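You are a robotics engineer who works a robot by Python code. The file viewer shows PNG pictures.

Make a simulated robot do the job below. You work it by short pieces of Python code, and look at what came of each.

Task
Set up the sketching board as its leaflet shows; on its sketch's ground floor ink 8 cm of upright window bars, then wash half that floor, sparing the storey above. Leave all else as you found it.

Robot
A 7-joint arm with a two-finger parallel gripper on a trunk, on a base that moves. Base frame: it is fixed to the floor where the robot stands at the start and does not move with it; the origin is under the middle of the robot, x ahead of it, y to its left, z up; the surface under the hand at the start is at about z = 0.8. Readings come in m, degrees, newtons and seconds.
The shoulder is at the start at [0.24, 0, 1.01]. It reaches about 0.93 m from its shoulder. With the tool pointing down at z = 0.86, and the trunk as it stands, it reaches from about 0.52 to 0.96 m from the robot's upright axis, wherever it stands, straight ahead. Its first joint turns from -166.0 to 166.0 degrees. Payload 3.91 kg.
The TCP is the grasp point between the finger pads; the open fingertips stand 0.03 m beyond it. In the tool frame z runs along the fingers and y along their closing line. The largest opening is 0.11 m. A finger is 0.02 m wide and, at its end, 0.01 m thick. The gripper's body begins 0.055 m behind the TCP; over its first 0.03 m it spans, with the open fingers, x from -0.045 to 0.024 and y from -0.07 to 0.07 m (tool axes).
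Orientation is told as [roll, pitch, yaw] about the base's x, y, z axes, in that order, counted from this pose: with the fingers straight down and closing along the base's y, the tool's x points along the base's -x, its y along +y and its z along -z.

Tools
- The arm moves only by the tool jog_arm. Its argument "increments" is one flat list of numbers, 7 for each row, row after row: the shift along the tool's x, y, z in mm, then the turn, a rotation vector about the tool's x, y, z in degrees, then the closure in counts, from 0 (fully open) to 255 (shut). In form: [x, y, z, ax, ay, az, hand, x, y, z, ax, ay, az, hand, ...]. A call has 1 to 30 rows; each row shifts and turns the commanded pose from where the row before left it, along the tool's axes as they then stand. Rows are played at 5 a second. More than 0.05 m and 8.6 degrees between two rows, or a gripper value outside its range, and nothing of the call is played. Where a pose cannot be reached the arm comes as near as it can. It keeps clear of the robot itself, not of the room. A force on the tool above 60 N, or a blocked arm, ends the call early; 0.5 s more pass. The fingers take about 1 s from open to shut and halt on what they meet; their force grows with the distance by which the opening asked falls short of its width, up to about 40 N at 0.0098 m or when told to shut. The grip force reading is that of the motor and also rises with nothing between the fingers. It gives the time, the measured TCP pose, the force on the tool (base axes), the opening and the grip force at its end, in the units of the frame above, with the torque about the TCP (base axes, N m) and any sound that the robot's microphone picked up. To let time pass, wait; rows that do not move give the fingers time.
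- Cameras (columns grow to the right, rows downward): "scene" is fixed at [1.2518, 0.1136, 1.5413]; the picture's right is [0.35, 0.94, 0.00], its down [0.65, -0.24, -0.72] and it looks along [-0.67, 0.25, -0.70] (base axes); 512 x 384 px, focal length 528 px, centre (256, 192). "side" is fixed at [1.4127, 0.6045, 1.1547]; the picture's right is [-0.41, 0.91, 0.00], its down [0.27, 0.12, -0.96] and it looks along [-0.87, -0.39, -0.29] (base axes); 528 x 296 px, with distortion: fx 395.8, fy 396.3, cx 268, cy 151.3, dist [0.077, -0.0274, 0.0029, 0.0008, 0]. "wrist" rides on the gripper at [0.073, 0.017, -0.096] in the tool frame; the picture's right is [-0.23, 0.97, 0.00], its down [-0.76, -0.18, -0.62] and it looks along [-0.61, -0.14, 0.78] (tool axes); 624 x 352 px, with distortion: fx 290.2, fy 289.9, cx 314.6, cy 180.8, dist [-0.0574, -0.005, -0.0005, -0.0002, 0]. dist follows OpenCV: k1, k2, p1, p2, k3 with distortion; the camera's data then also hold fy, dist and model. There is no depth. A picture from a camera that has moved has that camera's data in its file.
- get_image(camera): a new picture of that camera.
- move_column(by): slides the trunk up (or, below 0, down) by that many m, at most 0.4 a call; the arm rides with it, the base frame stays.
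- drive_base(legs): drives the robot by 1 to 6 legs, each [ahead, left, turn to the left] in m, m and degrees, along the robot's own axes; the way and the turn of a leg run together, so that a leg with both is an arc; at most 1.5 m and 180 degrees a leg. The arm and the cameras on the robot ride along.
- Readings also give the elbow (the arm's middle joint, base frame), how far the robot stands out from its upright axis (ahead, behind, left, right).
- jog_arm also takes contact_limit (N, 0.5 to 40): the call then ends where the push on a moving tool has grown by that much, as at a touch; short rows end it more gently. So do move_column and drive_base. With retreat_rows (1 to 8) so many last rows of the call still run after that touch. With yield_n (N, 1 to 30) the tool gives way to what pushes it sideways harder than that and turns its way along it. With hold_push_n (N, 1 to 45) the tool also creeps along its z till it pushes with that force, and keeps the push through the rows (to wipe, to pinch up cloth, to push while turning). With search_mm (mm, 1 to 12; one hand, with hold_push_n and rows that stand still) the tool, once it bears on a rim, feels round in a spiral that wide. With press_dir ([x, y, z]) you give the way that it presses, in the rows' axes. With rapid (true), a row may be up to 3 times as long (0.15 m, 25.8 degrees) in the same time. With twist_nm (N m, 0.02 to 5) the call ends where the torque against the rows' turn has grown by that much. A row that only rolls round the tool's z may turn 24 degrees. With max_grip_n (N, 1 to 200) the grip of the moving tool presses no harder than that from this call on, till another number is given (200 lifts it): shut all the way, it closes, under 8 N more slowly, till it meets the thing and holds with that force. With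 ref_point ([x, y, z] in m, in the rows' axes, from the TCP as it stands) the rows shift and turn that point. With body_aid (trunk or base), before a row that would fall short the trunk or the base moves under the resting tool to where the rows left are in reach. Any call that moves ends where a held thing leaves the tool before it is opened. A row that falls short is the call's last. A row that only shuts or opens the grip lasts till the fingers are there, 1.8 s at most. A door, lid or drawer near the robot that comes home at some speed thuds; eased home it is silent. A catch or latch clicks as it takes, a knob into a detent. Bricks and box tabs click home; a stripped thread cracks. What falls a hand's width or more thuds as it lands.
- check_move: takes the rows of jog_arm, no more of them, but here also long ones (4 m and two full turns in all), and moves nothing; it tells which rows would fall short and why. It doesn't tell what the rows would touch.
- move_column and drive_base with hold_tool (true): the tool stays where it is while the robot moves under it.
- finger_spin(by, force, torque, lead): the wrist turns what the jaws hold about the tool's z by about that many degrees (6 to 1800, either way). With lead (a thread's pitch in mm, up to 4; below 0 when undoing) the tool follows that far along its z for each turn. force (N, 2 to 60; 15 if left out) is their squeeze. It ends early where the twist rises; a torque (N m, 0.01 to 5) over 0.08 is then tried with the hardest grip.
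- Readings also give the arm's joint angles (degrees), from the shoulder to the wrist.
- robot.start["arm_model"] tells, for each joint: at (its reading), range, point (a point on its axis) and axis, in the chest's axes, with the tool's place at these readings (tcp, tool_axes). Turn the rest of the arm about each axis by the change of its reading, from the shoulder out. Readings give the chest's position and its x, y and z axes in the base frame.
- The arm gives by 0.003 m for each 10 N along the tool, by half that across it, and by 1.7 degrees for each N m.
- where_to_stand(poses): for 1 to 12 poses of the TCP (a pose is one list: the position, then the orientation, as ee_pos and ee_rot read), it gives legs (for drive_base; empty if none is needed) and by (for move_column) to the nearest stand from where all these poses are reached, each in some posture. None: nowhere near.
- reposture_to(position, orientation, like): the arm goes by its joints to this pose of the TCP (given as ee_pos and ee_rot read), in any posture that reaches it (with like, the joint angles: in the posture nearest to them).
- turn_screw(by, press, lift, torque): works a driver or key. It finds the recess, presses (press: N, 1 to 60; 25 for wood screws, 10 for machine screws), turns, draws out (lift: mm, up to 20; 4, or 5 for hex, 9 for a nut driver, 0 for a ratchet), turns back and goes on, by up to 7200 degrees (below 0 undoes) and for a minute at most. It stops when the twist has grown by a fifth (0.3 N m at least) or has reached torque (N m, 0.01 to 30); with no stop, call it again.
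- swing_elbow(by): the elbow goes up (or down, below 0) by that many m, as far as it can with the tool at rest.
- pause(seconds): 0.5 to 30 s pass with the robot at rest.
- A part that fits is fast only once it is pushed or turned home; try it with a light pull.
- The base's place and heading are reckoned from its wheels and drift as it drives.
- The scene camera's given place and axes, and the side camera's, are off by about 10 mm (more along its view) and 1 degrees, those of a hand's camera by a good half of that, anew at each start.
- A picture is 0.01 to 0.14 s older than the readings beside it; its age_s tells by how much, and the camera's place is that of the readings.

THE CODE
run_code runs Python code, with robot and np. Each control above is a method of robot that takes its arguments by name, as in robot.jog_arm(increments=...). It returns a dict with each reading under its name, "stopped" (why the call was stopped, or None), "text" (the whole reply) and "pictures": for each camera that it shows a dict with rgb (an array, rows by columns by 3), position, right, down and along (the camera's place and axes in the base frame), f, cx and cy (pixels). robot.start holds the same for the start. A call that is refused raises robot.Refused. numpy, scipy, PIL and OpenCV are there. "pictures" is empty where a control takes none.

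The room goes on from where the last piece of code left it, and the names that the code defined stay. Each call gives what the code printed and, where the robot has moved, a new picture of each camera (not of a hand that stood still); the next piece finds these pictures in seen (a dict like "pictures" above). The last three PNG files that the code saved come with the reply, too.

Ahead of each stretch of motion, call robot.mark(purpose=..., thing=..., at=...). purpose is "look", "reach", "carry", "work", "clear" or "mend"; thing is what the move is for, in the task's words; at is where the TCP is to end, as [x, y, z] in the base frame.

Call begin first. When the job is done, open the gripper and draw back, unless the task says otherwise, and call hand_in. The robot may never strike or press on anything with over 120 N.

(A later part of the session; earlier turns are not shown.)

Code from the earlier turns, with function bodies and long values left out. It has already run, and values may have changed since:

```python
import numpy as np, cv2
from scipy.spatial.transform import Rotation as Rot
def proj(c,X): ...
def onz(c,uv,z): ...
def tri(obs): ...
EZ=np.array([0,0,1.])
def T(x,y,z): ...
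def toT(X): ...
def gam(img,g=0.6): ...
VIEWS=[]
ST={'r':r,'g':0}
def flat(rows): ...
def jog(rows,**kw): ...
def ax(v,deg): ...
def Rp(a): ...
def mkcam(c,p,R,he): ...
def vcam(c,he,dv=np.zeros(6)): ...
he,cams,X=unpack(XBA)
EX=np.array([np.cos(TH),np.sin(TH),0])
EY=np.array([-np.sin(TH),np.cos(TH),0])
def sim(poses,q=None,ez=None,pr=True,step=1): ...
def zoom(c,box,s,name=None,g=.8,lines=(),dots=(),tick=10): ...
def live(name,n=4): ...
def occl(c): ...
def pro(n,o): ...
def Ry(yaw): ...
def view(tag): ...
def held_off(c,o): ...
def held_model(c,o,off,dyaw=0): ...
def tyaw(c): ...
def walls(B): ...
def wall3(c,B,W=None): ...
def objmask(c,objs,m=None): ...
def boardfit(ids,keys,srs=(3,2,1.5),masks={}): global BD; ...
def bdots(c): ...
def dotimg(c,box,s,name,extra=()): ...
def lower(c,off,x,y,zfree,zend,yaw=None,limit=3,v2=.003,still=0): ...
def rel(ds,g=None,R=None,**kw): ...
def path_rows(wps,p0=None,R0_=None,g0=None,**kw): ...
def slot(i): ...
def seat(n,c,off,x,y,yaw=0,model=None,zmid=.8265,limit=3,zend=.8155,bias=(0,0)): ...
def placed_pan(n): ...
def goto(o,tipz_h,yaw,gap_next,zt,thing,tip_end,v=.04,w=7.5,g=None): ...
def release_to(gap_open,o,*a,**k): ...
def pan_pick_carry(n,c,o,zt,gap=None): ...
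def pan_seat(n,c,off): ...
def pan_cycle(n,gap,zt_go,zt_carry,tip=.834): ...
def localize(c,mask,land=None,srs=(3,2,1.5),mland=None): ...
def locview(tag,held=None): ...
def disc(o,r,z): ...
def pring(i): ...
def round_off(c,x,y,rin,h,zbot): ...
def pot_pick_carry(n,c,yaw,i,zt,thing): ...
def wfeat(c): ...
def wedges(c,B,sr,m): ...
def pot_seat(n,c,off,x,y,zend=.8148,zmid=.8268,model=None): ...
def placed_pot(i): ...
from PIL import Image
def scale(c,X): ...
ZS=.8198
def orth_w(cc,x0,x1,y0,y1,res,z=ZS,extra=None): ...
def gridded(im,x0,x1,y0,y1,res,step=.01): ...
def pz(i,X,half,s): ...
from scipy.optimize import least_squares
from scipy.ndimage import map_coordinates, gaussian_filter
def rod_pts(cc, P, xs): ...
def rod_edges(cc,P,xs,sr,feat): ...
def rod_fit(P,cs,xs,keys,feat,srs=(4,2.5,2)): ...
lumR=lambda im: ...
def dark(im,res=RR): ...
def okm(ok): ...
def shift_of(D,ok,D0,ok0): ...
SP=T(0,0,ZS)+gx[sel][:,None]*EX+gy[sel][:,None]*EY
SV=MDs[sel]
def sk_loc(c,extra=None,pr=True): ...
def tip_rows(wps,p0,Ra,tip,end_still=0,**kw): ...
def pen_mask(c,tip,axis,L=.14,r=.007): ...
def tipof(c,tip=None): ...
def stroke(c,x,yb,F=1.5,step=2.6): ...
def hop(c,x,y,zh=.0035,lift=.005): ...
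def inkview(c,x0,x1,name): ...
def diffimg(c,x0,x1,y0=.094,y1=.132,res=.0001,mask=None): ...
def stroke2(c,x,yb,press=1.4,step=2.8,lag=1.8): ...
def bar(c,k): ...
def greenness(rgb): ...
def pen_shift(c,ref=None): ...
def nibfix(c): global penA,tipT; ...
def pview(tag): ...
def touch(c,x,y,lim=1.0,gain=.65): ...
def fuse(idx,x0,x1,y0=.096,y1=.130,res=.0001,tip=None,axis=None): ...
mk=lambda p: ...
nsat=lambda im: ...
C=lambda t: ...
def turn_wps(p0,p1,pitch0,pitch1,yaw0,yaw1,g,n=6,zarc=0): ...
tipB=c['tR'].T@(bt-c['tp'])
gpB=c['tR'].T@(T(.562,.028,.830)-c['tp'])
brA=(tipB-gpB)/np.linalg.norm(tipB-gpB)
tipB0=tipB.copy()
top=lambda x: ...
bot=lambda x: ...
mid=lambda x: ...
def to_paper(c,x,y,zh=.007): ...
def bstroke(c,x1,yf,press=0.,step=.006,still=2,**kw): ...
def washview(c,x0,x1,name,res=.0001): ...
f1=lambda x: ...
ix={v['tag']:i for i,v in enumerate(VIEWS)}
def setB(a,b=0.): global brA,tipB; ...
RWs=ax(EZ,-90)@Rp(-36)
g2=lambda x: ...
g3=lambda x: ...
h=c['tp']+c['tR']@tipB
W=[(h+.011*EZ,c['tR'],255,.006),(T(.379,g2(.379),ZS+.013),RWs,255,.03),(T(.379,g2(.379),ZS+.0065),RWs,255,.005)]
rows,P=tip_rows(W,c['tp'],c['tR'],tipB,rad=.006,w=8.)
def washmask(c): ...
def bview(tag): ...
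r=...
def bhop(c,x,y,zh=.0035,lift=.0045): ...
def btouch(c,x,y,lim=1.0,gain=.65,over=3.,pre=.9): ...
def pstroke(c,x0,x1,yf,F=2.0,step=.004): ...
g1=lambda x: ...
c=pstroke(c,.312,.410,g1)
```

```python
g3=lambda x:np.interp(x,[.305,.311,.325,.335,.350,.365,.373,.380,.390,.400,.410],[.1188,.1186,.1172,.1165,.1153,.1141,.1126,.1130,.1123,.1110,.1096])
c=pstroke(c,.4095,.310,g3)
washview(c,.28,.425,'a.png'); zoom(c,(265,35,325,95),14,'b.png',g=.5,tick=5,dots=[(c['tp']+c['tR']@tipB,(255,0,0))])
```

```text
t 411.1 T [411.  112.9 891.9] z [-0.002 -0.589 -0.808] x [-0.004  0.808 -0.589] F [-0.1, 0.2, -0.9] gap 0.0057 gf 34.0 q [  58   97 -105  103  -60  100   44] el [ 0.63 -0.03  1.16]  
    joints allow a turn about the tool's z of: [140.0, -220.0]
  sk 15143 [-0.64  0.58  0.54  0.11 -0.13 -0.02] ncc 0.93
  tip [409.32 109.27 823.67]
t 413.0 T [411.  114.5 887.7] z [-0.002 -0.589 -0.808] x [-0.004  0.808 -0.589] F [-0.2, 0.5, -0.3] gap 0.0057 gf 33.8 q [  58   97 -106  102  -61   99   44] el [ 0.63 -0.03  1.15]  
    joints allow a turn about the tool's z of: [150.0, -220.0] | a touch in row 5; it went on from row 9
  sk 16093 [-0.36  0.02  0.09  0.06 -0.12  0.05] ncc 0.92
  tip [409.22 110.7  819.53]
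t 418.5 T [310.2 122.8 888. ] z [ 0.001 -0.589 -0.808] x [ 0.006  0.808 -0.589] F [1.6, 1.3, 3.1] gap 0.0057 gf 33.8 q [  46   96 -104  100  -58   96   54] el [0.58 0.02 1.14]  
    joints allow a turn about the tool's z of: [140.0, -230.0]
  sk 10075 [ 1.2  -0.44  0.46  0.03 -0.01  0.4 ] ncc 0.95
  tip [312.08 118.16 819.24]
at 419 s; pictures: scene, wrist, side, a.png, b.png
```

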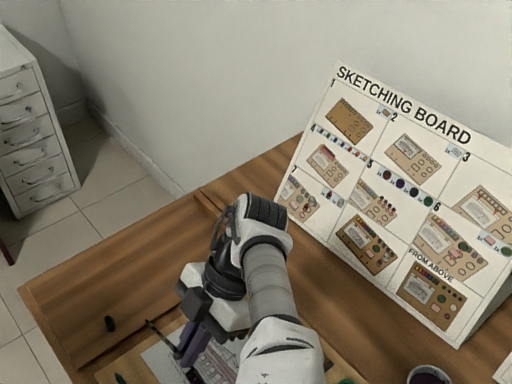

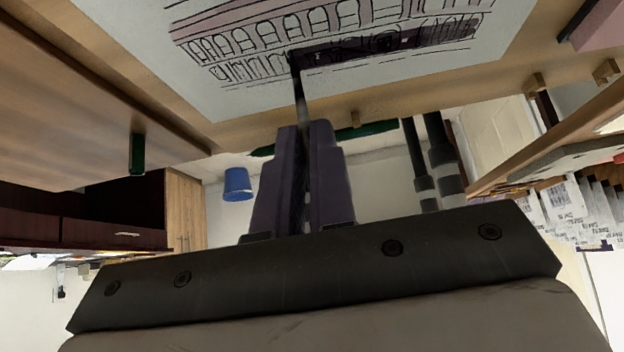

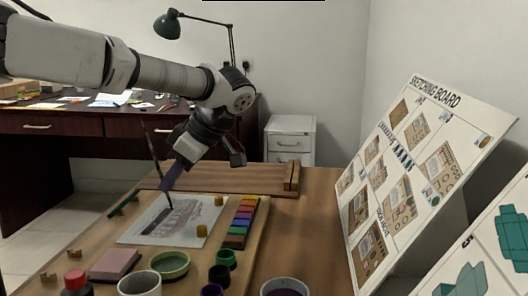

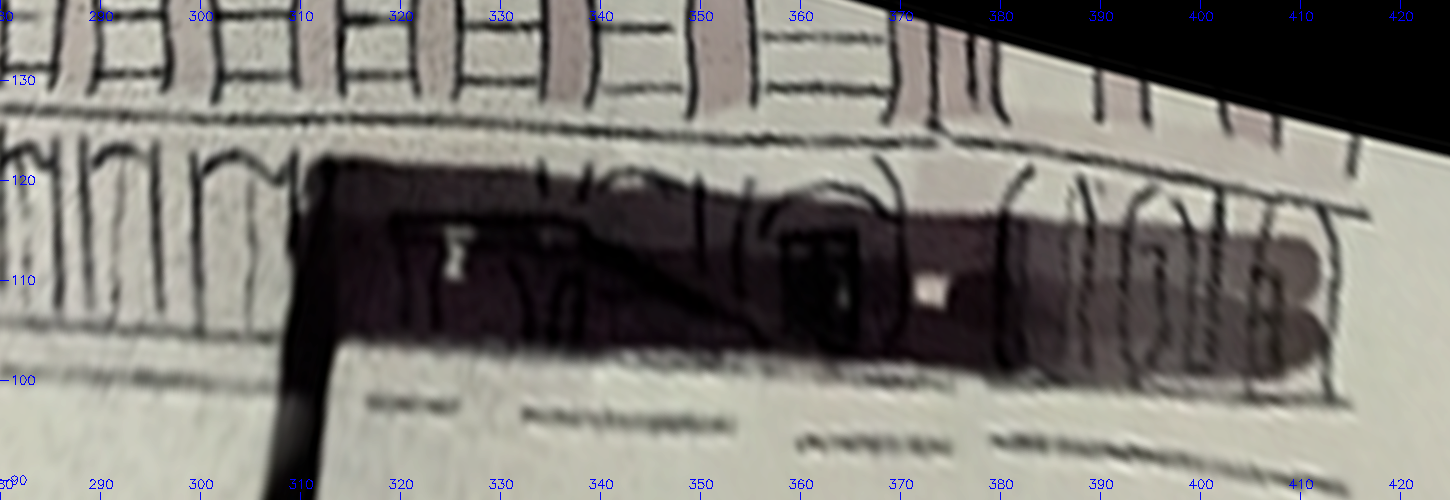

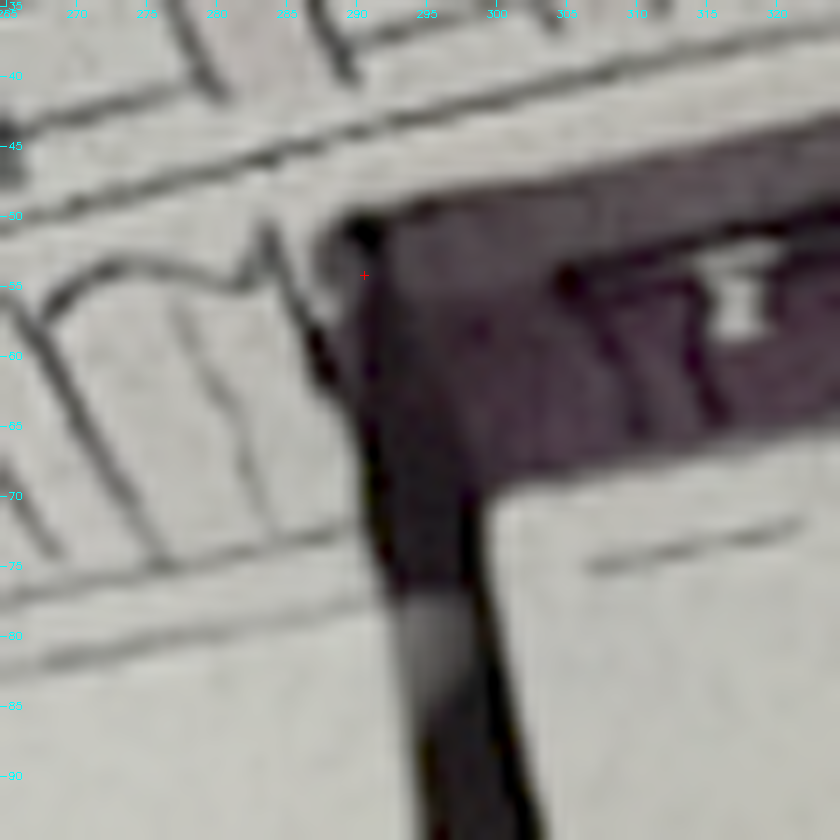

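```python
def cover(cs,x0=.262,x1=.420,y0=.090,y1=.150,res=.0002,thr=.70,name=None):
    acc=0;ws=0
    for cc in cs:
        im,ok,w=orth_w(cc,x0,x1,y0,y1,res,extra=pen_mask(cc,tipB,brA,L=.18,r=.004) if cc.get('held',True) else None)
        X,Y=np.meshgrid(x0+np.arange(im.shape[1])*res,y1-np.arange(im.shape[0])*res)
        g=im.mean(2); paper=np.percentile(g[(ok>0)&(Y<.097)],70); ww=ok*w**2; acc=acc+im/paper*ww[...,None]; ws=ws+ww
    I=acc/np.maximum(ws,1e-9)[...,None]; seen_=ws>0; g=I.mean(2).astype(np.float32); g[~seen_]=1
    k=cv2.getStructuringElement(cv2.MORPH_ELLIPSE,(13,13)); M=cv2.morphologyEx((g<thr).astype(np.uint8),cv2.MORPH_OPEN,k)>0
    Z=(X>=.266)&(X<=.415)&(Y>=bot(X))&(Y<=top(X)); U=Y>top(X)
    print('washed share',round((M&Z).sum()/Z.sum(),3),'area',round((M&Z).sum()*res*res*1e6),'unseen',round((~seen_&Z).sum()/Z.sum(),3),'below line mm2',round((M&(Y<bot(X)-.0005)).sum()*res*res*1e6,1),'above',round((M&U&(Y<top(X)+.004)).sum()*res*res*1e6,1))
    if name:
        o=np.clip(I*215,0,255).astype(np.uint8); cs_,_=cv2.findContours(M.astype(np.uint8),cv2.RETR_LIST,cv2.CHAIN_APPROX_NONE); o=cv2.resize(o,None,fx=2,fy=2,interpolation=cv2.INTER_CUBIC); cv2.drawContours(o,[q*2 for q in cs_],-1,(0,200,0),1)
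        Image.fromarray(gridded(o,x0,x1,y0,y1,res/2)).save(name)
    return I,X,Y,M
I,X,Y,M=cover([c],name='a.png')
for x in np.arange(.405,.312,-.008):
    m=(np.abs(X-x)<.003)&(np.abs(Y-g3(x)-.0012)<.001); m2=(np.abs(X-x)<.003)&(np.abs(Y-g1(x)+.0005)<.001)
    print(round(x*1000),np.round(np.percentile(I[m],75,axis=0),2),np.round(np.percentile(I[m2],75,axis=0),2))
for t,cc in [(VIEWS[i]['tag'],cams[i]) for i in range(ix['bowl0'],len(VIEWS))]: print(t,np.round(cc['rgb'][66:73,292:295].astype(float).mean((0,1)),1),end=' | ')
```

```text
washed share 0.493 area 1632 unseen 0.069 below line mm2 1.1 above 0.0
405 [0.5  0.45 0.44] [0.38 0.34 0.34]
397 [0.5  0.47 0.46] [0.45 0.41 0.41]
389 [0.46 0.42 0.41] [0.45 0.4  0.39]
381 [0.25 0.2  0.22] [0.15 0.11 0.13]
373 [0.27 0.21 0.23] [0.15 0.1  0.13]
365 [0.23 0.18 0.21] [0.09 0.05 0.08]
357 [0.23 0.19 0.21] [0.11 0.07 0.09]
349 [0.24 0.2  0.22] [0.12 0.08 0.11]
341 [0.21 0.17 0.19] [0.13 0.08 0.12]
333 [0.23 0.19 0.2 ] [0.15 0.09 0.13]
325 [0.23 0.19 0.21] [0.16 0.1  0.13]
317 [0.16 0.13 0.14] [0.15 0.09 0.13]
bowl0 [4.1 2.4 2.4] | bowl1 [55.9 33.7 50.8] | b0 [9.5 4.3 7.8] | b0t [8.8 3.8 7.1] | b1 [8.4 3.8 7. ] | b2 [7.9 3.9 7. ] | b2t [8.7 4.4 7.7] | b3 [8.1 4.1 6.7] | h [6.7 3.7 5.8] | t [5.2 2.9 4.9] | e [7.9 3.9 6.7] | h [8.7 4.3 7.5] | t [8.  3.8 6.6] | e [3.6 2.2 2.8] |
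at 419 s; pictures: a.png
```

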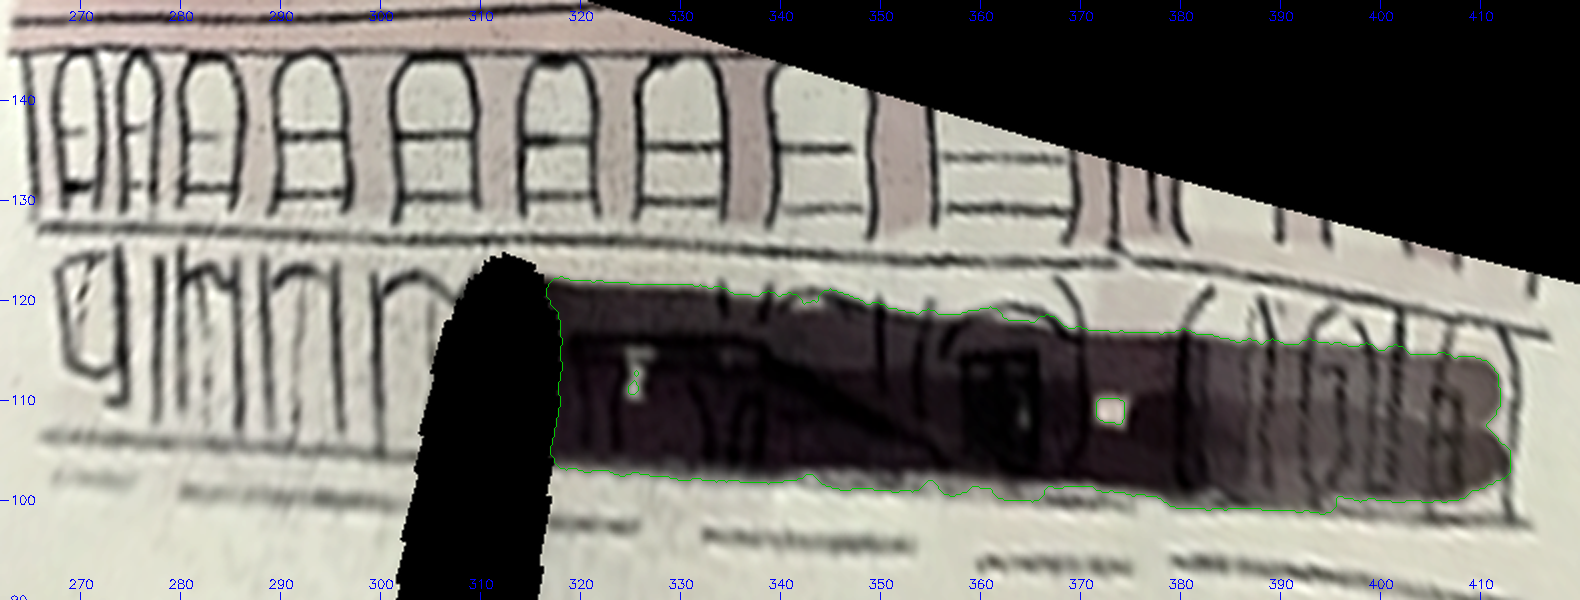

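```python
cb=C('bowl1'); print('leaflet1 corner',np.round(toT(np.ravel(onz(cb,(158,106),.80)))*1000),'leaflet2 corner',np.round(toT(np.ravel(onz(cb,(77,28),.80)))*1000))
s2=live('side',2); s=live('scene',2)
for nm,obs in dict(topL=[(s,(338,61)),(s2,(416,73))],botL=[(s,(273,203)),(s2,(336,185))]).items():
    X,e=tri([(q,np.array(uv,float)) for q,uv in obs]); print(nm,np.round(toT(X)*1000),e)
RD=ax(EZ,-105)@Rp(-20); BW2=(.5505,.360)
p=T(*BW2,.809)-RD@tipB
for nm,v in dict(cam=[.082,.019,-.107],tipback=[-.010,0,.03],tipfront=[.01,0,.03],rail=[.024,0,-.055],flange=[.045,0,-.2]).items(): print(nm,np.round(toT(p+RD@np.array(v))*1000))
h=c['tp']+c['tR']@tipB
W=[(h+.028*EZ,c['tR'],255,.012),(T(.45,.125,.858),c['tR'],255,.04),(T(*BW2,.862),RD,255,.04),(T(*BW2,.826),RD,255,.014),(T(*BW2,.809),RD,255,.007)]
rows,P=tip_rows(W,c['tp'],c['tR'],tipB,rad=.018,end_still=3); print(len(rows),robot.check_move(increments=flat(rows))['text'][:300]); q=sim(P,step=3)
print(robot.start['arm_model']['range'])
```

```text
leaflet1 corner [535. 453. 800.] leaflet2 corner [594. 459. 800.]
topL [ 112.  592. 1060.] [array([ 0.3, -0.4]), array([-0.3,  0.3])]
botL [115. 442. 803.] [array([ 0.2, -0.4]), array([-0.3,  0.2])]
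cam [595. 450. 948.]
tipback [542. 327. 851.]
tipfront [547. 345. 844.]
rail [558. 386. 919.]
flange [ 576.  453. 1048.]
22 every row is in reach
0 [  46   96 -104  101  -57   97   54] 0.0 el [0.58 0.02 1.15] wr [0.31 0.24 1.06]
3 [  51   99 -102  101  -56  100   50] 0.0 el [ 0.6  -0.    1.17] wr [0.35 0.25 1.08]
6 [  59  100 -103   95  -60  105   38] 0.0 el [ 0.64 -0.04  1.17] wr [0.46 0.26 1.09]
9 [  52   99 -103   73  -65  104   30] 0.0 el [ 0.61 -0.01  1.17] wr [0.51 0.34 1.11]
12 [  38   95 -105   40  -69  104   18] 0.0 el [0.54 0.05 1.14] wr [0.56 0.41 1.12]
15 [  36   92 -106   34  -70  102   15] 0.0 el [0.53 0.06 1.12] wr [0.57 0.41 1.09]
18 [  35   91 -107   33  -71  101   14] 0.0 el [0.53 0.06 1.11] wr [0.57 0.41 1.07]
[[-164.0, 164.0], [-66.0, 124.0], [-147.0, 147.0], [2.0, 147.0], [-164.0, 164.0], [-115.0, 115.0], [-172.0, 172.0]]
at 419 s; pictures: scene, wrist, side
```

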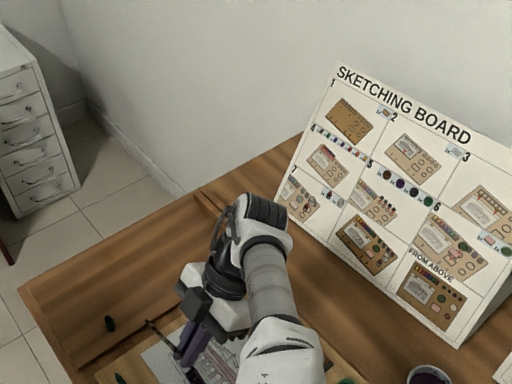

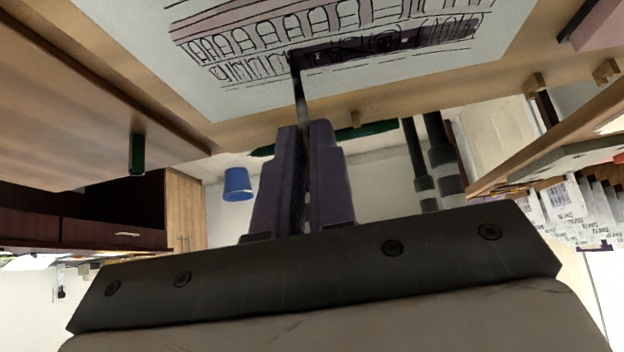

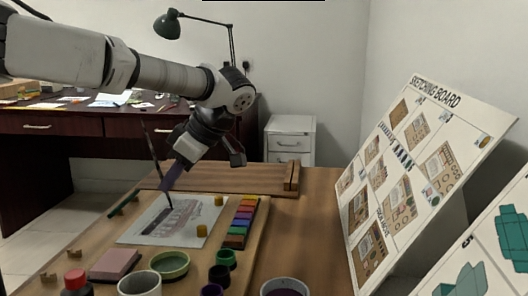

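```python
robot.mark(purpose='work',thing='brush (load with wash)',at=list(T(*BW2,.8105)-RD@tipB))
W[-1]=(T(*BW2,.8105),RD,255,.007)
rows,P=tip_rows(W,c['tp'],c['tR'],tipB,rad=.018,end_still=3); r=jog(rows)
c=view('bowl2'); print(np.round(tipof(c,tipB)*1000,1)); zoom(c,(220,0,370,130),6,'a.png',g=.6)
```

```text
t 422.8 T [545.1 345.5 873.4] z [-0.091 -0.336 -0.937] x [ 0.246  0.905 -0.349] F [-0.7, 0.4, -0.7] gap 0.0056 gf 34.4 q [  35   91 -109   33  -68  100   14] el [0.53 0.06 1.11]  
    mean force: [-0.22, 0.07, -0.24] | joints allow a turn about the tool's z of: [160.0, -180.0]
[548.6 359.2 806.5]
at 423 s; pictures: scene, wrist, side, a.png
```

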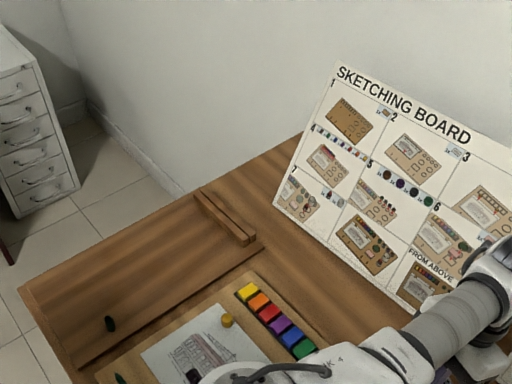

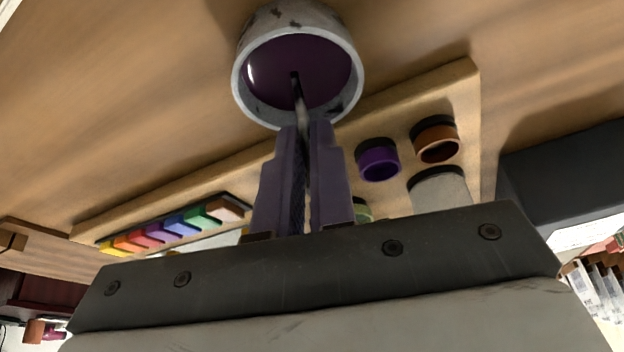

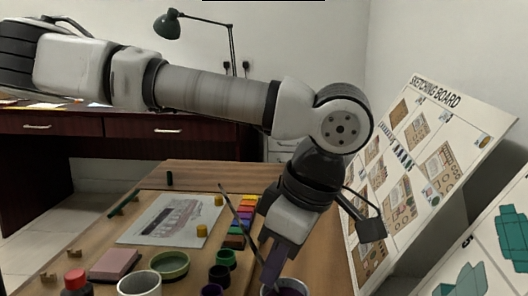

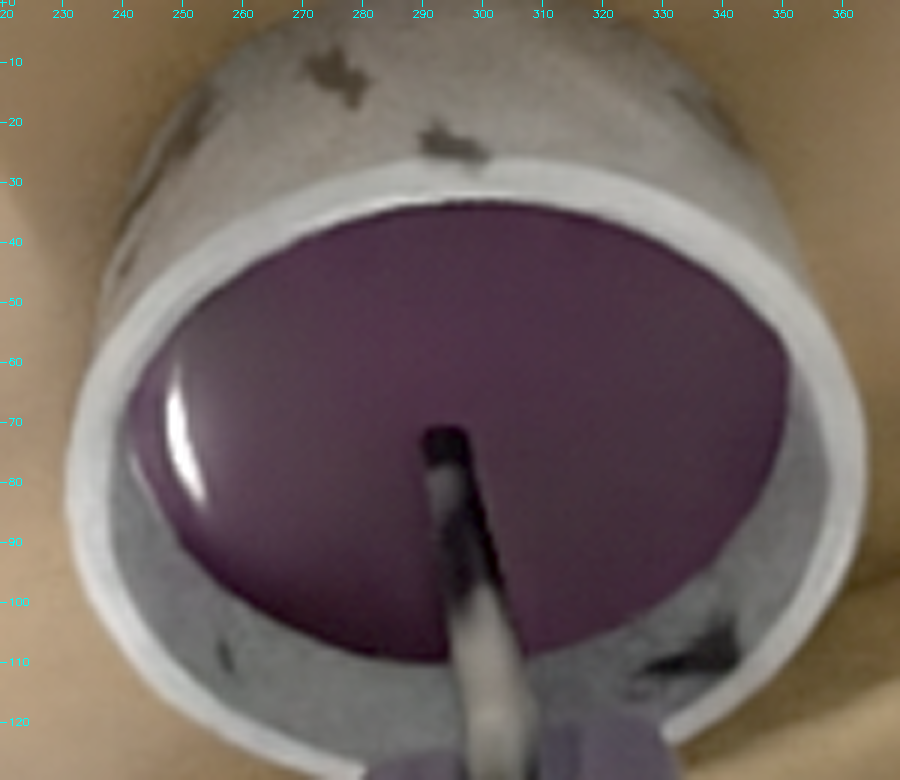

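```python
g4=lambda x:np.where(x>.312,np.interp(x,[.312,.324,.327,.373],[bot(.312)+.0043,.1122,.1124,.1092]),bot(x)+.0043)
robot.mark(purpose='carry',thing='brush',at=list(T(.374,.1092,ZS+.006)-RWs@tipB))
h=c['tp']+c['tR']@tipB
W=[(T(*toT(h)[:2],.860),c['tR'],255,.016),(T(.458,.125,.858),RWs,255,.038),(T(.378,.108,.843),RWs,255,.028),(T(.374,.1092,ZS+.008),RWs,255,.008)]
rows,P=tip_rows(W,c['tp'],c['tR'],tipB,rad=.016); r=jog(rows); c=bview('b5')
I,X,Y,M=cover([c],name='a.png',thr=.6); zoom(c,(265,35,325,95),14,'b.png',g=.5,tick=5,dots=[(c['tp']+c['tR']@tipB,(255,0,0))])
```

```text
t 426.4 T [373.6 112.7 897.1] z [-0.008 -0.588 -0.809] x [ 0.006  0.809 -0.588] F [1.0, 0.0, 0.5] gap 0.0056 gf 34.3 q [  54   98 -106  103  -58   96   48] el [ 0.62 -0.01  1.17]  
    joints allow a turn about the tool's z of: [140.0, -220.0]
  sk 10501 [ 1.69  0.28 -0.24  0.08 -0.04  0.5 ] ncc 0.95
  tip [375.14 109.21 828.49]
washed share 0.522 area 1729 unseen 0.012 below line mm2 0.3 above 0.0
at 426 s; pictures: scene, wrist, side, a.png, b.png
```

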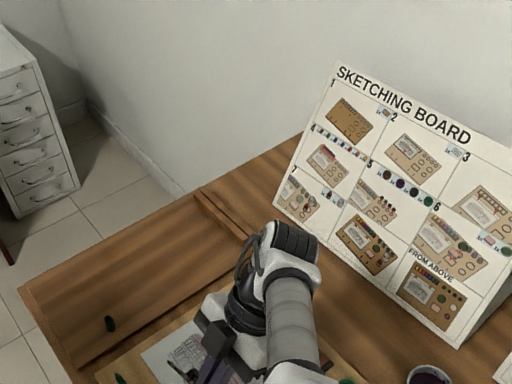

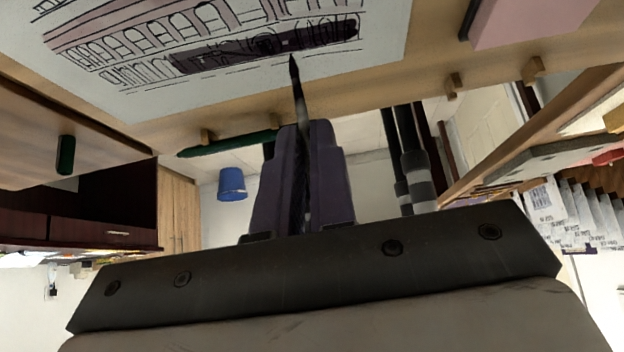

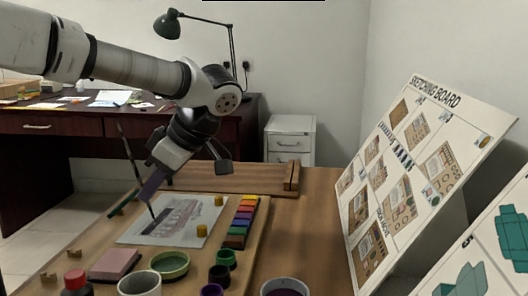

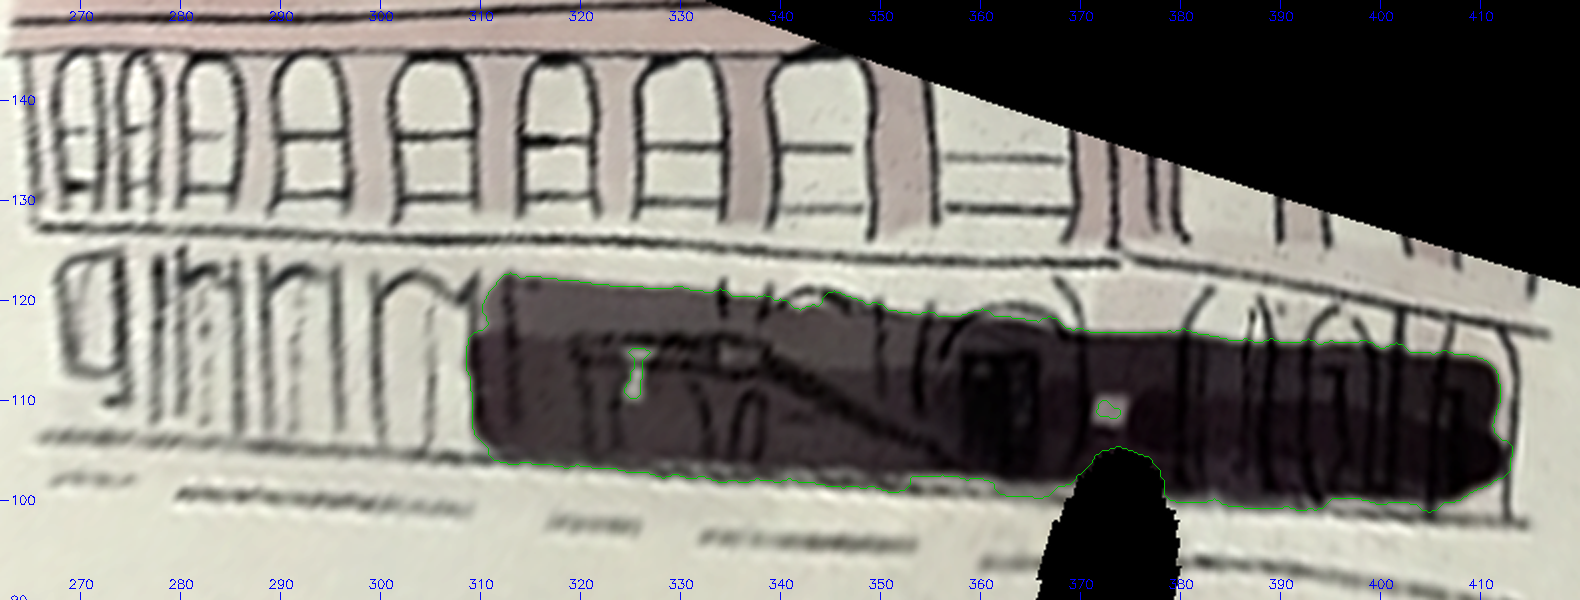

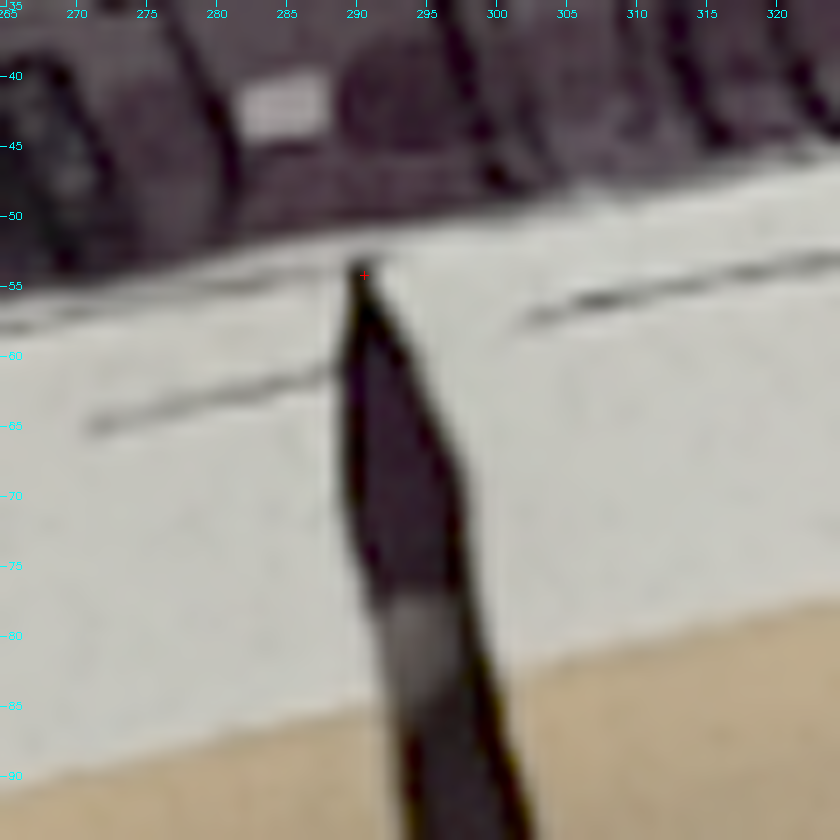

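```python
setB(5.3,.35)
robot.mark(purpose='work',thing='wash on the ground floor',at=list(T(.2695,g4(.2695),ZS)-RWs@tipB))
r=btouch(c,.374,.1090); c=bview('t')
if abs(tipof(c,tipB)[2]-ZS)<.0015:
    r=bstroke(c,.2685,g4,step=.004,still=0,hold_push_n=2.0,press_dir=[float(v) for v in c['tR'].T@-EZ]); c=bview('e')
washview(c,.258,.42,'a.png'); zoom(c,(265,35,325,95),14,'b.png',g=.5,tick=5,dots=[(c['tp']+c['tR']@tipB,(255,0,0))])
```

```text
t 428.4 T [374.4 111.5 887.8] z [-0.004 -0.586 -0.81 ] x [ 0.003  0.81  -0.586] F [0.3, -0.7, 0.2] gap 0.0056 gf 34.2 q [  53   97 -107  103  -59   95   48] el [ 0.62 -0.01  1.17]  
    joints allow a turn about the tool's z of: [140.0, -220.0] | a touch in row 6; it went on from row 10
  sk 12469 [ 1.25  0.83  0.24  0.1  -0.01  0.37] ncc 0.94
  tip [374.86 109.81 819.59]
t 434.2 T [268.5 113.7 886.7] z [-0.008 -0.588 -0.809] x [ 0.004  0.809 -0.588] F [0.3, -0.6, -0.1] gap 0.0057 gf 34.6 q [  41   95 -106  101  -56   92   58] el [0.56 0.04 1.16]  
    joints allow a turn about the tool's z of: [140.0, -240.0]
  sk 4586 [-0.07 -0.89  1.   -0.05  0.34  0.11] ncc 0.37
  tip [266.53 109.85 819.24]
at 434 s; pictures: scene, wrist, side, a.png, b.png
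```

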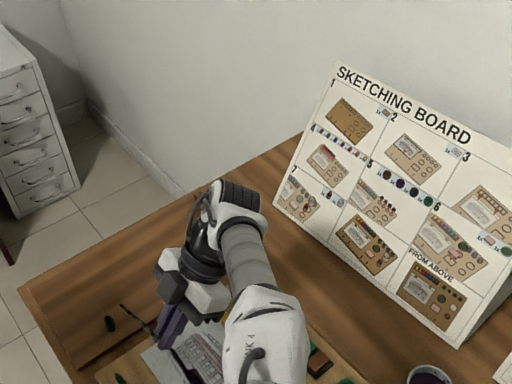

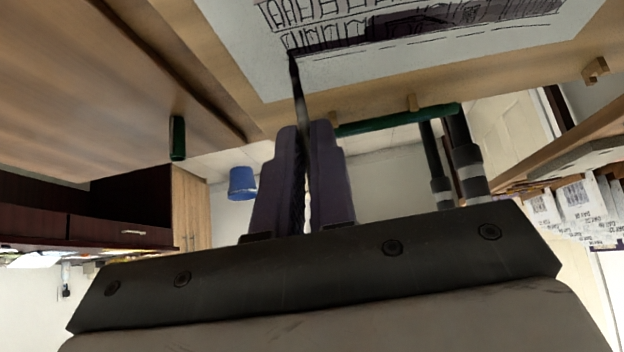

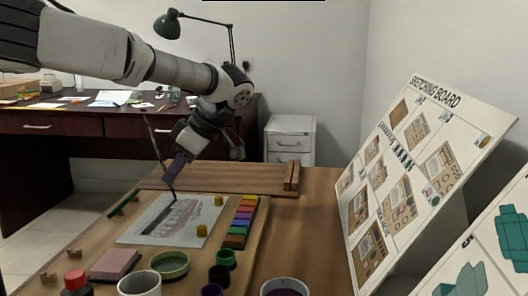

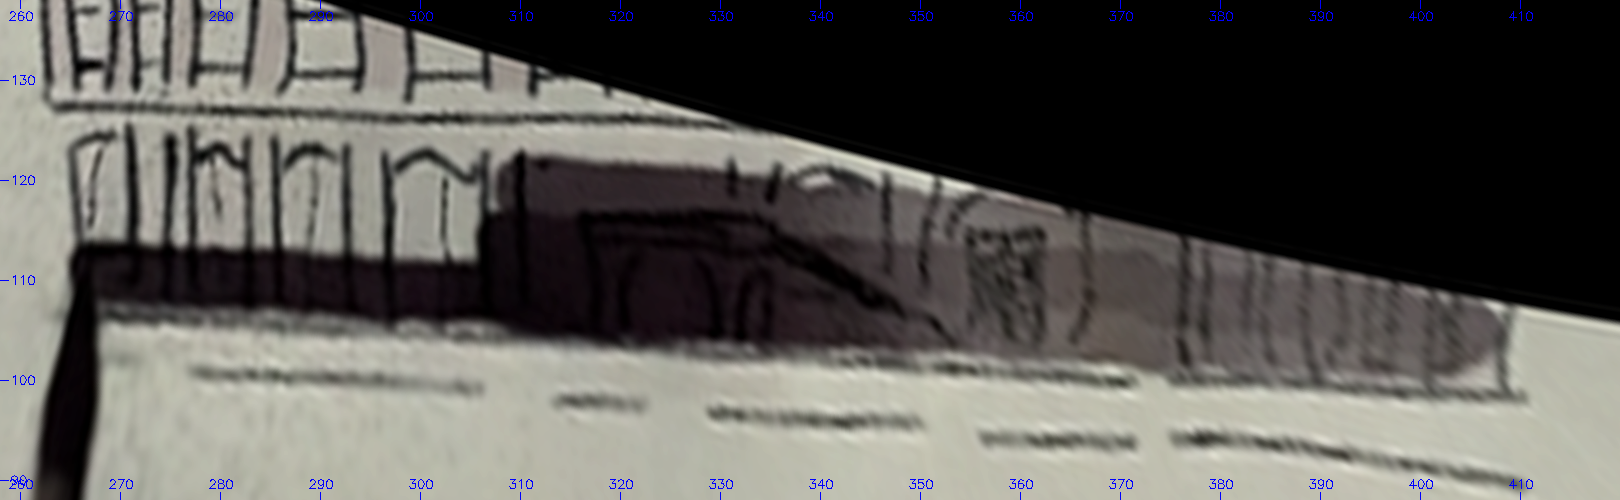

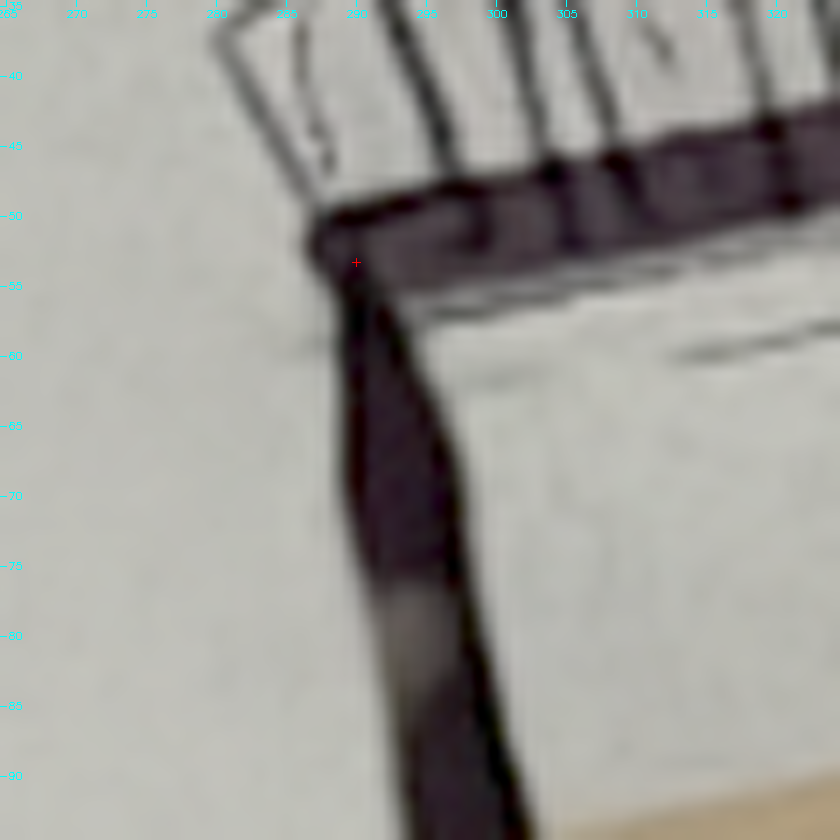

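```python
def sk_loc(c,extra=None,pr=True):
    g=c['rgb'].mean(2).astype(np.float32); bg=cv2.GaussianBlur(cv2.morphologyEx(g,cv2.MORPH_CLOSE,cv2.getStructuringElement(cv2.MORPH_ELLIPSE,(7,7))),(0,0),1); D=np.clip(1-g/np.maximum(bg,1),0,1)
    m=occl(c) if extra is None else (occl(c)|extra); m=cv2.dilate(m.astype(np.uint8),np.ones((7,7),np.uint8)); m[:4]=1;m[-4:]=1;m[:,:4]=1;m[:,-4:]=1
    uv=proj(c,SP); ok=(uv[:,0]>0)&(uv[:,0]<623)&(uv[:,1]>0)&(uv[:,1]<351)&((SP-c['position'])@c['along']>.03); ok[ok]=m[uv[ok,1].astype(int),uv[ok,0].astype(int)]==0
    P,V=SP[ok],SV[ok]; us=np.array([.001]*3+[np.radians(.15)]*3)
    if len(P)<200: print('  sketch not seen'); return c
    cam_=lambda d:mkcam(c,c['tp']+d[:3],Rot.from_rotvec(d[3:]).as_matrix()@c['tR'],he); b=(V-V.mean())/V.std()
    def f(d,Ds):
        u=proj(cam_(d*us),P); a=map_coordinates(Ds,[u[:,1],u[:,0]],order=1); a=a-a.mean()
        return np.r_[(a/a.std()-b)*30/np.sqrt(len(P)),d*.7]
    Ds=cv2.GaussianBlur(D,(0,0),.9); cand=[np.r_[i*EX+j*EY,0,0,0] for i in np.arange(-3,3.1,.75) for j in np.arange(-3,3.1,.75)]
    x=min(cand,key=lambda d:(f(d,Ds)**2).sum())
    for sg in (.9,.5):
        Ds=cv2.GaussianBlur(D,(0,0),sg); s=least_squares(f,x,args=(Ds,),x_scale=1.,jac='3-point',max_nfev=25); x=s.x
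    Bm=np.array([EX,EY,EZ]); q=1-(s.fun[:-6]**2).sum()/900/2
    if pr: print('  sk',len(P),np.round(np.r_[Bm@x[:3],.15*Bm@x[3:]],2),'ncc',round(q,2))
    o=cam_(x*us); o['ncc']=q; return o
c0=vcam(VIEWS[-1],he); c=sk_loc(c0,pen_mask(c0,tipB,brA,L=.18,r=.0045)|washmask(c0)); cams[len(VIEWS)-1]=c; print(np.round(tipof(c,tipB)*1000,1))
setB(6.,.35)
g5=lambda x:np.interp(x,[.305,.311,.325,.335,.350,.365,.373,.380,.390,.400,.410],[.1188,.1187,.1180,.1174,.1167,.1156,.1148,.1143,.1131,.1116,.1102])
print(np.round((top(np.arange(.31,.411,.01))-g5(np.arange(.31,.411,.01))-.003)*1000,1))
if c['ncc']>.85:
    c=pstroke(c,.3125,.4105,g5)
    I,X,Y,M=cover([c],name='a.png',thr=.6)
```

```text
sk 5058 [ 2.34 -0.78  1.25  0.09 -0.06  0.45] ncc 0.88
[269.4 110.1 819.5]
[4.4 4.8 4.7 4.6 4.9 5.4 6.1 5.8 5.2 5.  4.7]
t 435.9 T [311.9 121.2 890.3] z [-0.008 -0.586 -0.81 ] x [ 0.006  0.81  -0.586] F [0.3, -0.3, 0.5] gap 0.0057 gf 34.7 q [  45   96 -106  101  -57   94   53] el [0.58 0.02 1.16]  
    joints allow a turn about the tool's z of: [140.0, -230.0]
  sk 8634 [ 1.96 -0.35  0.34  0.06 -0.03  0.56] ncc 0.95
  tip [312.4  119.27 823.01]
t 438.0 T [310.6 121.2 886.2] z [-0.008 -0.586 -0.81 ] x [ 0.006  0.81  -0.586] F [0.1, 0.7, 3.5] gap 0.0057 gf 34.8 q [  45   96 -107  101  -57   94   53] el [0.58 0.02 1.16]  
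    joints allow a turn about the tool's z of: [140.0, -230.0] | a touch in row 6; it went on from row 9
  sk 9255 [ 2.32 -0.63  1.11  0.03 -0.03  0.56] ncc 0.95
  tip [312.07 117.9  819.4 ]
t 443.4 T [410.1 113.4 887.4] z [-0.009 -0.586 -0.81 ] x [ 0.006  0.81  -0.586] F [-0.4, 0.9, 0.8] gap 0.0061 gf 37.0 q [  57   98 -108  102  -60   96   44] el [ 0.63 -0.03  1.17]  
    joints allow a turn about the tool's z of: [150.0, -220.0]
  sk 15360 [-0.41 -0.46  0.33  0.06 -0.03  0.42] ncc 0.9
  tip [408.28 110.92 819.22]
washed share 0.547 area 1811 unseen 0.062 below line mm2 0.6 above 0.0
at 443 s; pictures: scene, wrist, side, a.png
```

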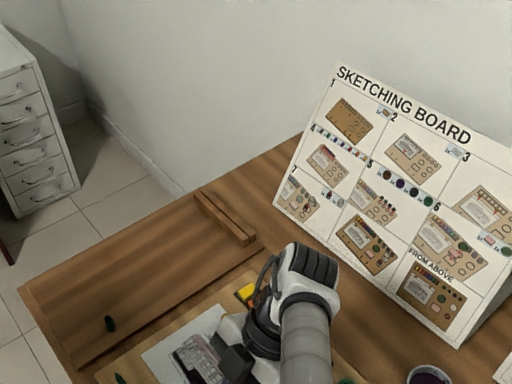

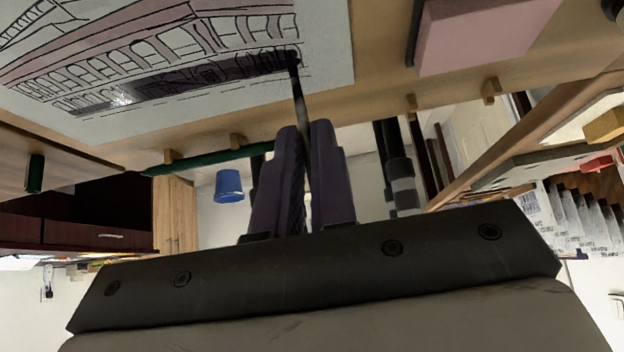

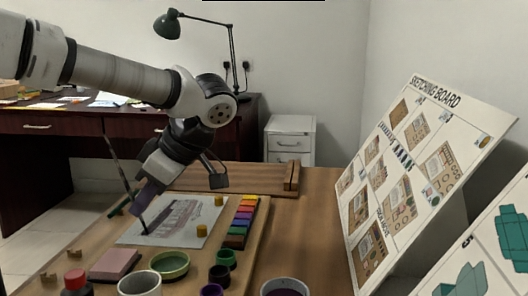

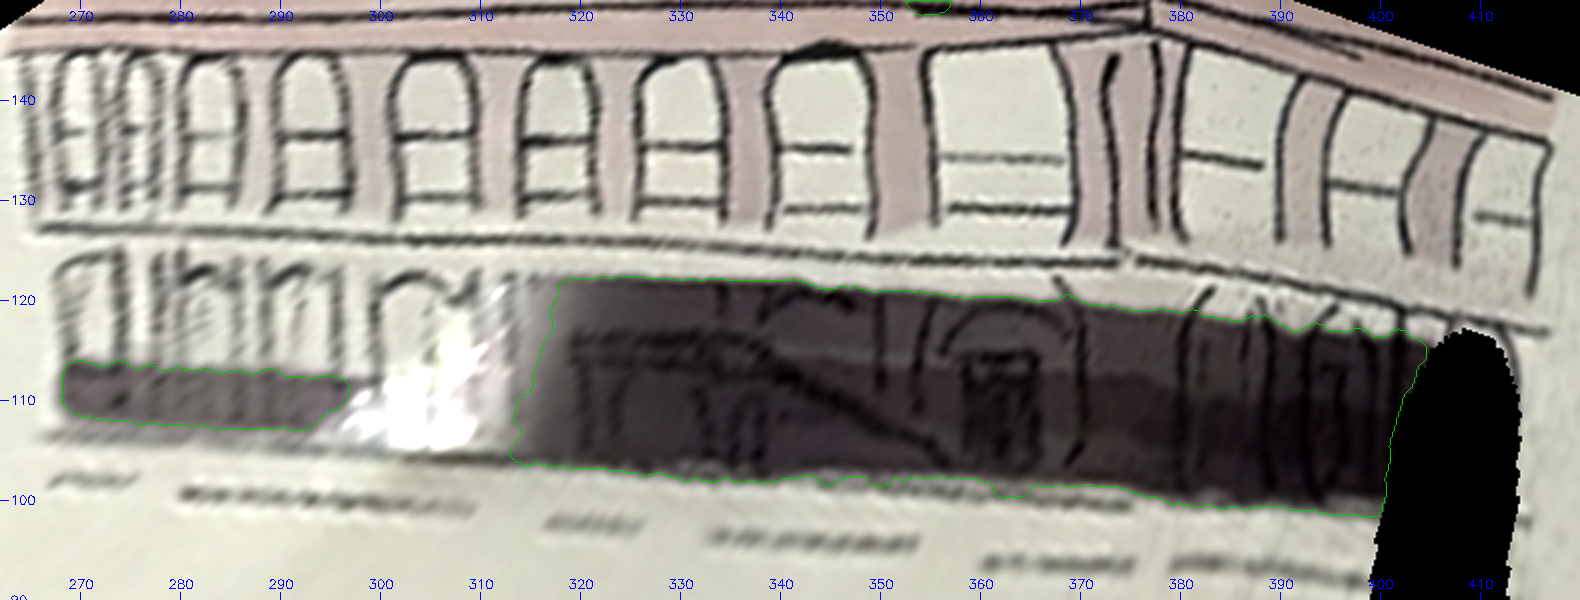

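```python
Image.fromarray(np.hstack([zoom(cc,(278,45,314,130),11,None,g=.45,tick=5) for cc in(C('b0'),C('b2'),cams[[i for i,v in enumerate(VIEWS) if v['tag']=='b5'][0]],c)])).save('a.png')
s2=live('side',6); dots=[]
for a in (4,6,8,10,12,14):
    Ra_=ax(np.array([0,1.,0]),a); t=gpB+Ra_@(tipB0-gpB); d0=(tipB0-gpB)/np.linalg.norm(tipB0-gpB); b=gpB+Ra_@(tipB0-d0*.0136-gpB); e=gpB+Ra_@(-d0*.137)
    print(a,np.round(proj(c,c['tp']+c['tR']@t)[0],1),np.round(proj(c,c['tp']+c['tR']@b)[0],1),np.round(toT(c['tp']+c['tR']@t)*1000,1),np.round(proj(s2,c['tp']+c['tR']@e)[0],1)); dots.append((c['tp']+c['tR']@e,(255,0,0)))
zoom(s2,(90,120,170,245),8,'b.png',g=.5,dots=dots)
```

```text
Traceback (most recent call last):
  File "code142", line 1, in <module>
    Image.fromarray(np.hstack([zoom(cc,(278,45,314,130),11,None,g=.45,tick=5) for cc in(C('b0'),C('b2'),cams[[i for i,v in enumerate(VIEWS) if v['tag']=='b5'][0]],c)])).save('a.png')
                                                                                                ~^^^^^^
  File "code117", line 1, in <lambda>
    C=lambda t:cams[ix[t]]
                    ~~^^^
KeyError: 'b2'
at 443 s; pictures: none, as the robot has not moved
```

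```python
ix={v['tag']:i for i,v in enumerate(VIEWS)}
Image.fromarray(np.hstack([zoom(cc,(278,45,314,130),11,None,g=.45,tick=5) for cc in(C('b0'),C('b2'),C('b5'),c)])).save('a.png')
s2=live('side',6); dots=[]
for a in (4,6,8,10,12,14):
    Ra_=ax(np.array([0,1.,0]),a); t=gpB+Ra_@(tipB0-gpB); d0=(tipB0-gpB)/np.linalg.norm(tipB0-gpB); b=gpB+Ra_@(tipB0-d0*.0136-gpB); e=gpB+Ra_@(-d0*.137)
    print(a,np.round(proj(c,c['tp']+c['tR']@t)[0],1),np.round(proj(c,c['tp']+c['tR']@b)[0],1),np.round(toT(c['tp']+c['tR']@t)*1000,1),np.round(proj(s2,c['tp']+c['tR']@e)[0],1)); dots.append((c['tp']+c['tR']@e,(255,0,0)))
zoom(s2,(90,120,170,245),8,'b.png',g=.5,dots=dots)
```

```text
4 [289.8  54.3] [294.7  78.7] [407.9 109.3 818.8] [106.1 131.2]
6 [289.1  53. ] [294.2  77.9] [407.9 110.9 819.2] [103.3 131.9]
8 [288.4  51.7] [293.7  77.1] [407.9 112.6 819.7] [100.6 132.7]
10 [287.7  50.5] [293.3  76.5] [407.9 114.2 820.3] [ 98.  133.5]
12 [287.   49.4] [292.8  75.9] [407.9 115.8 820.9] [ 95.4 134.5]
14 [286.3  48.3] [292.4  75.4] [407.9 117.4 821.5] [ 92.8 135.5]
at 443 s; pictures: a.png, b.png
```

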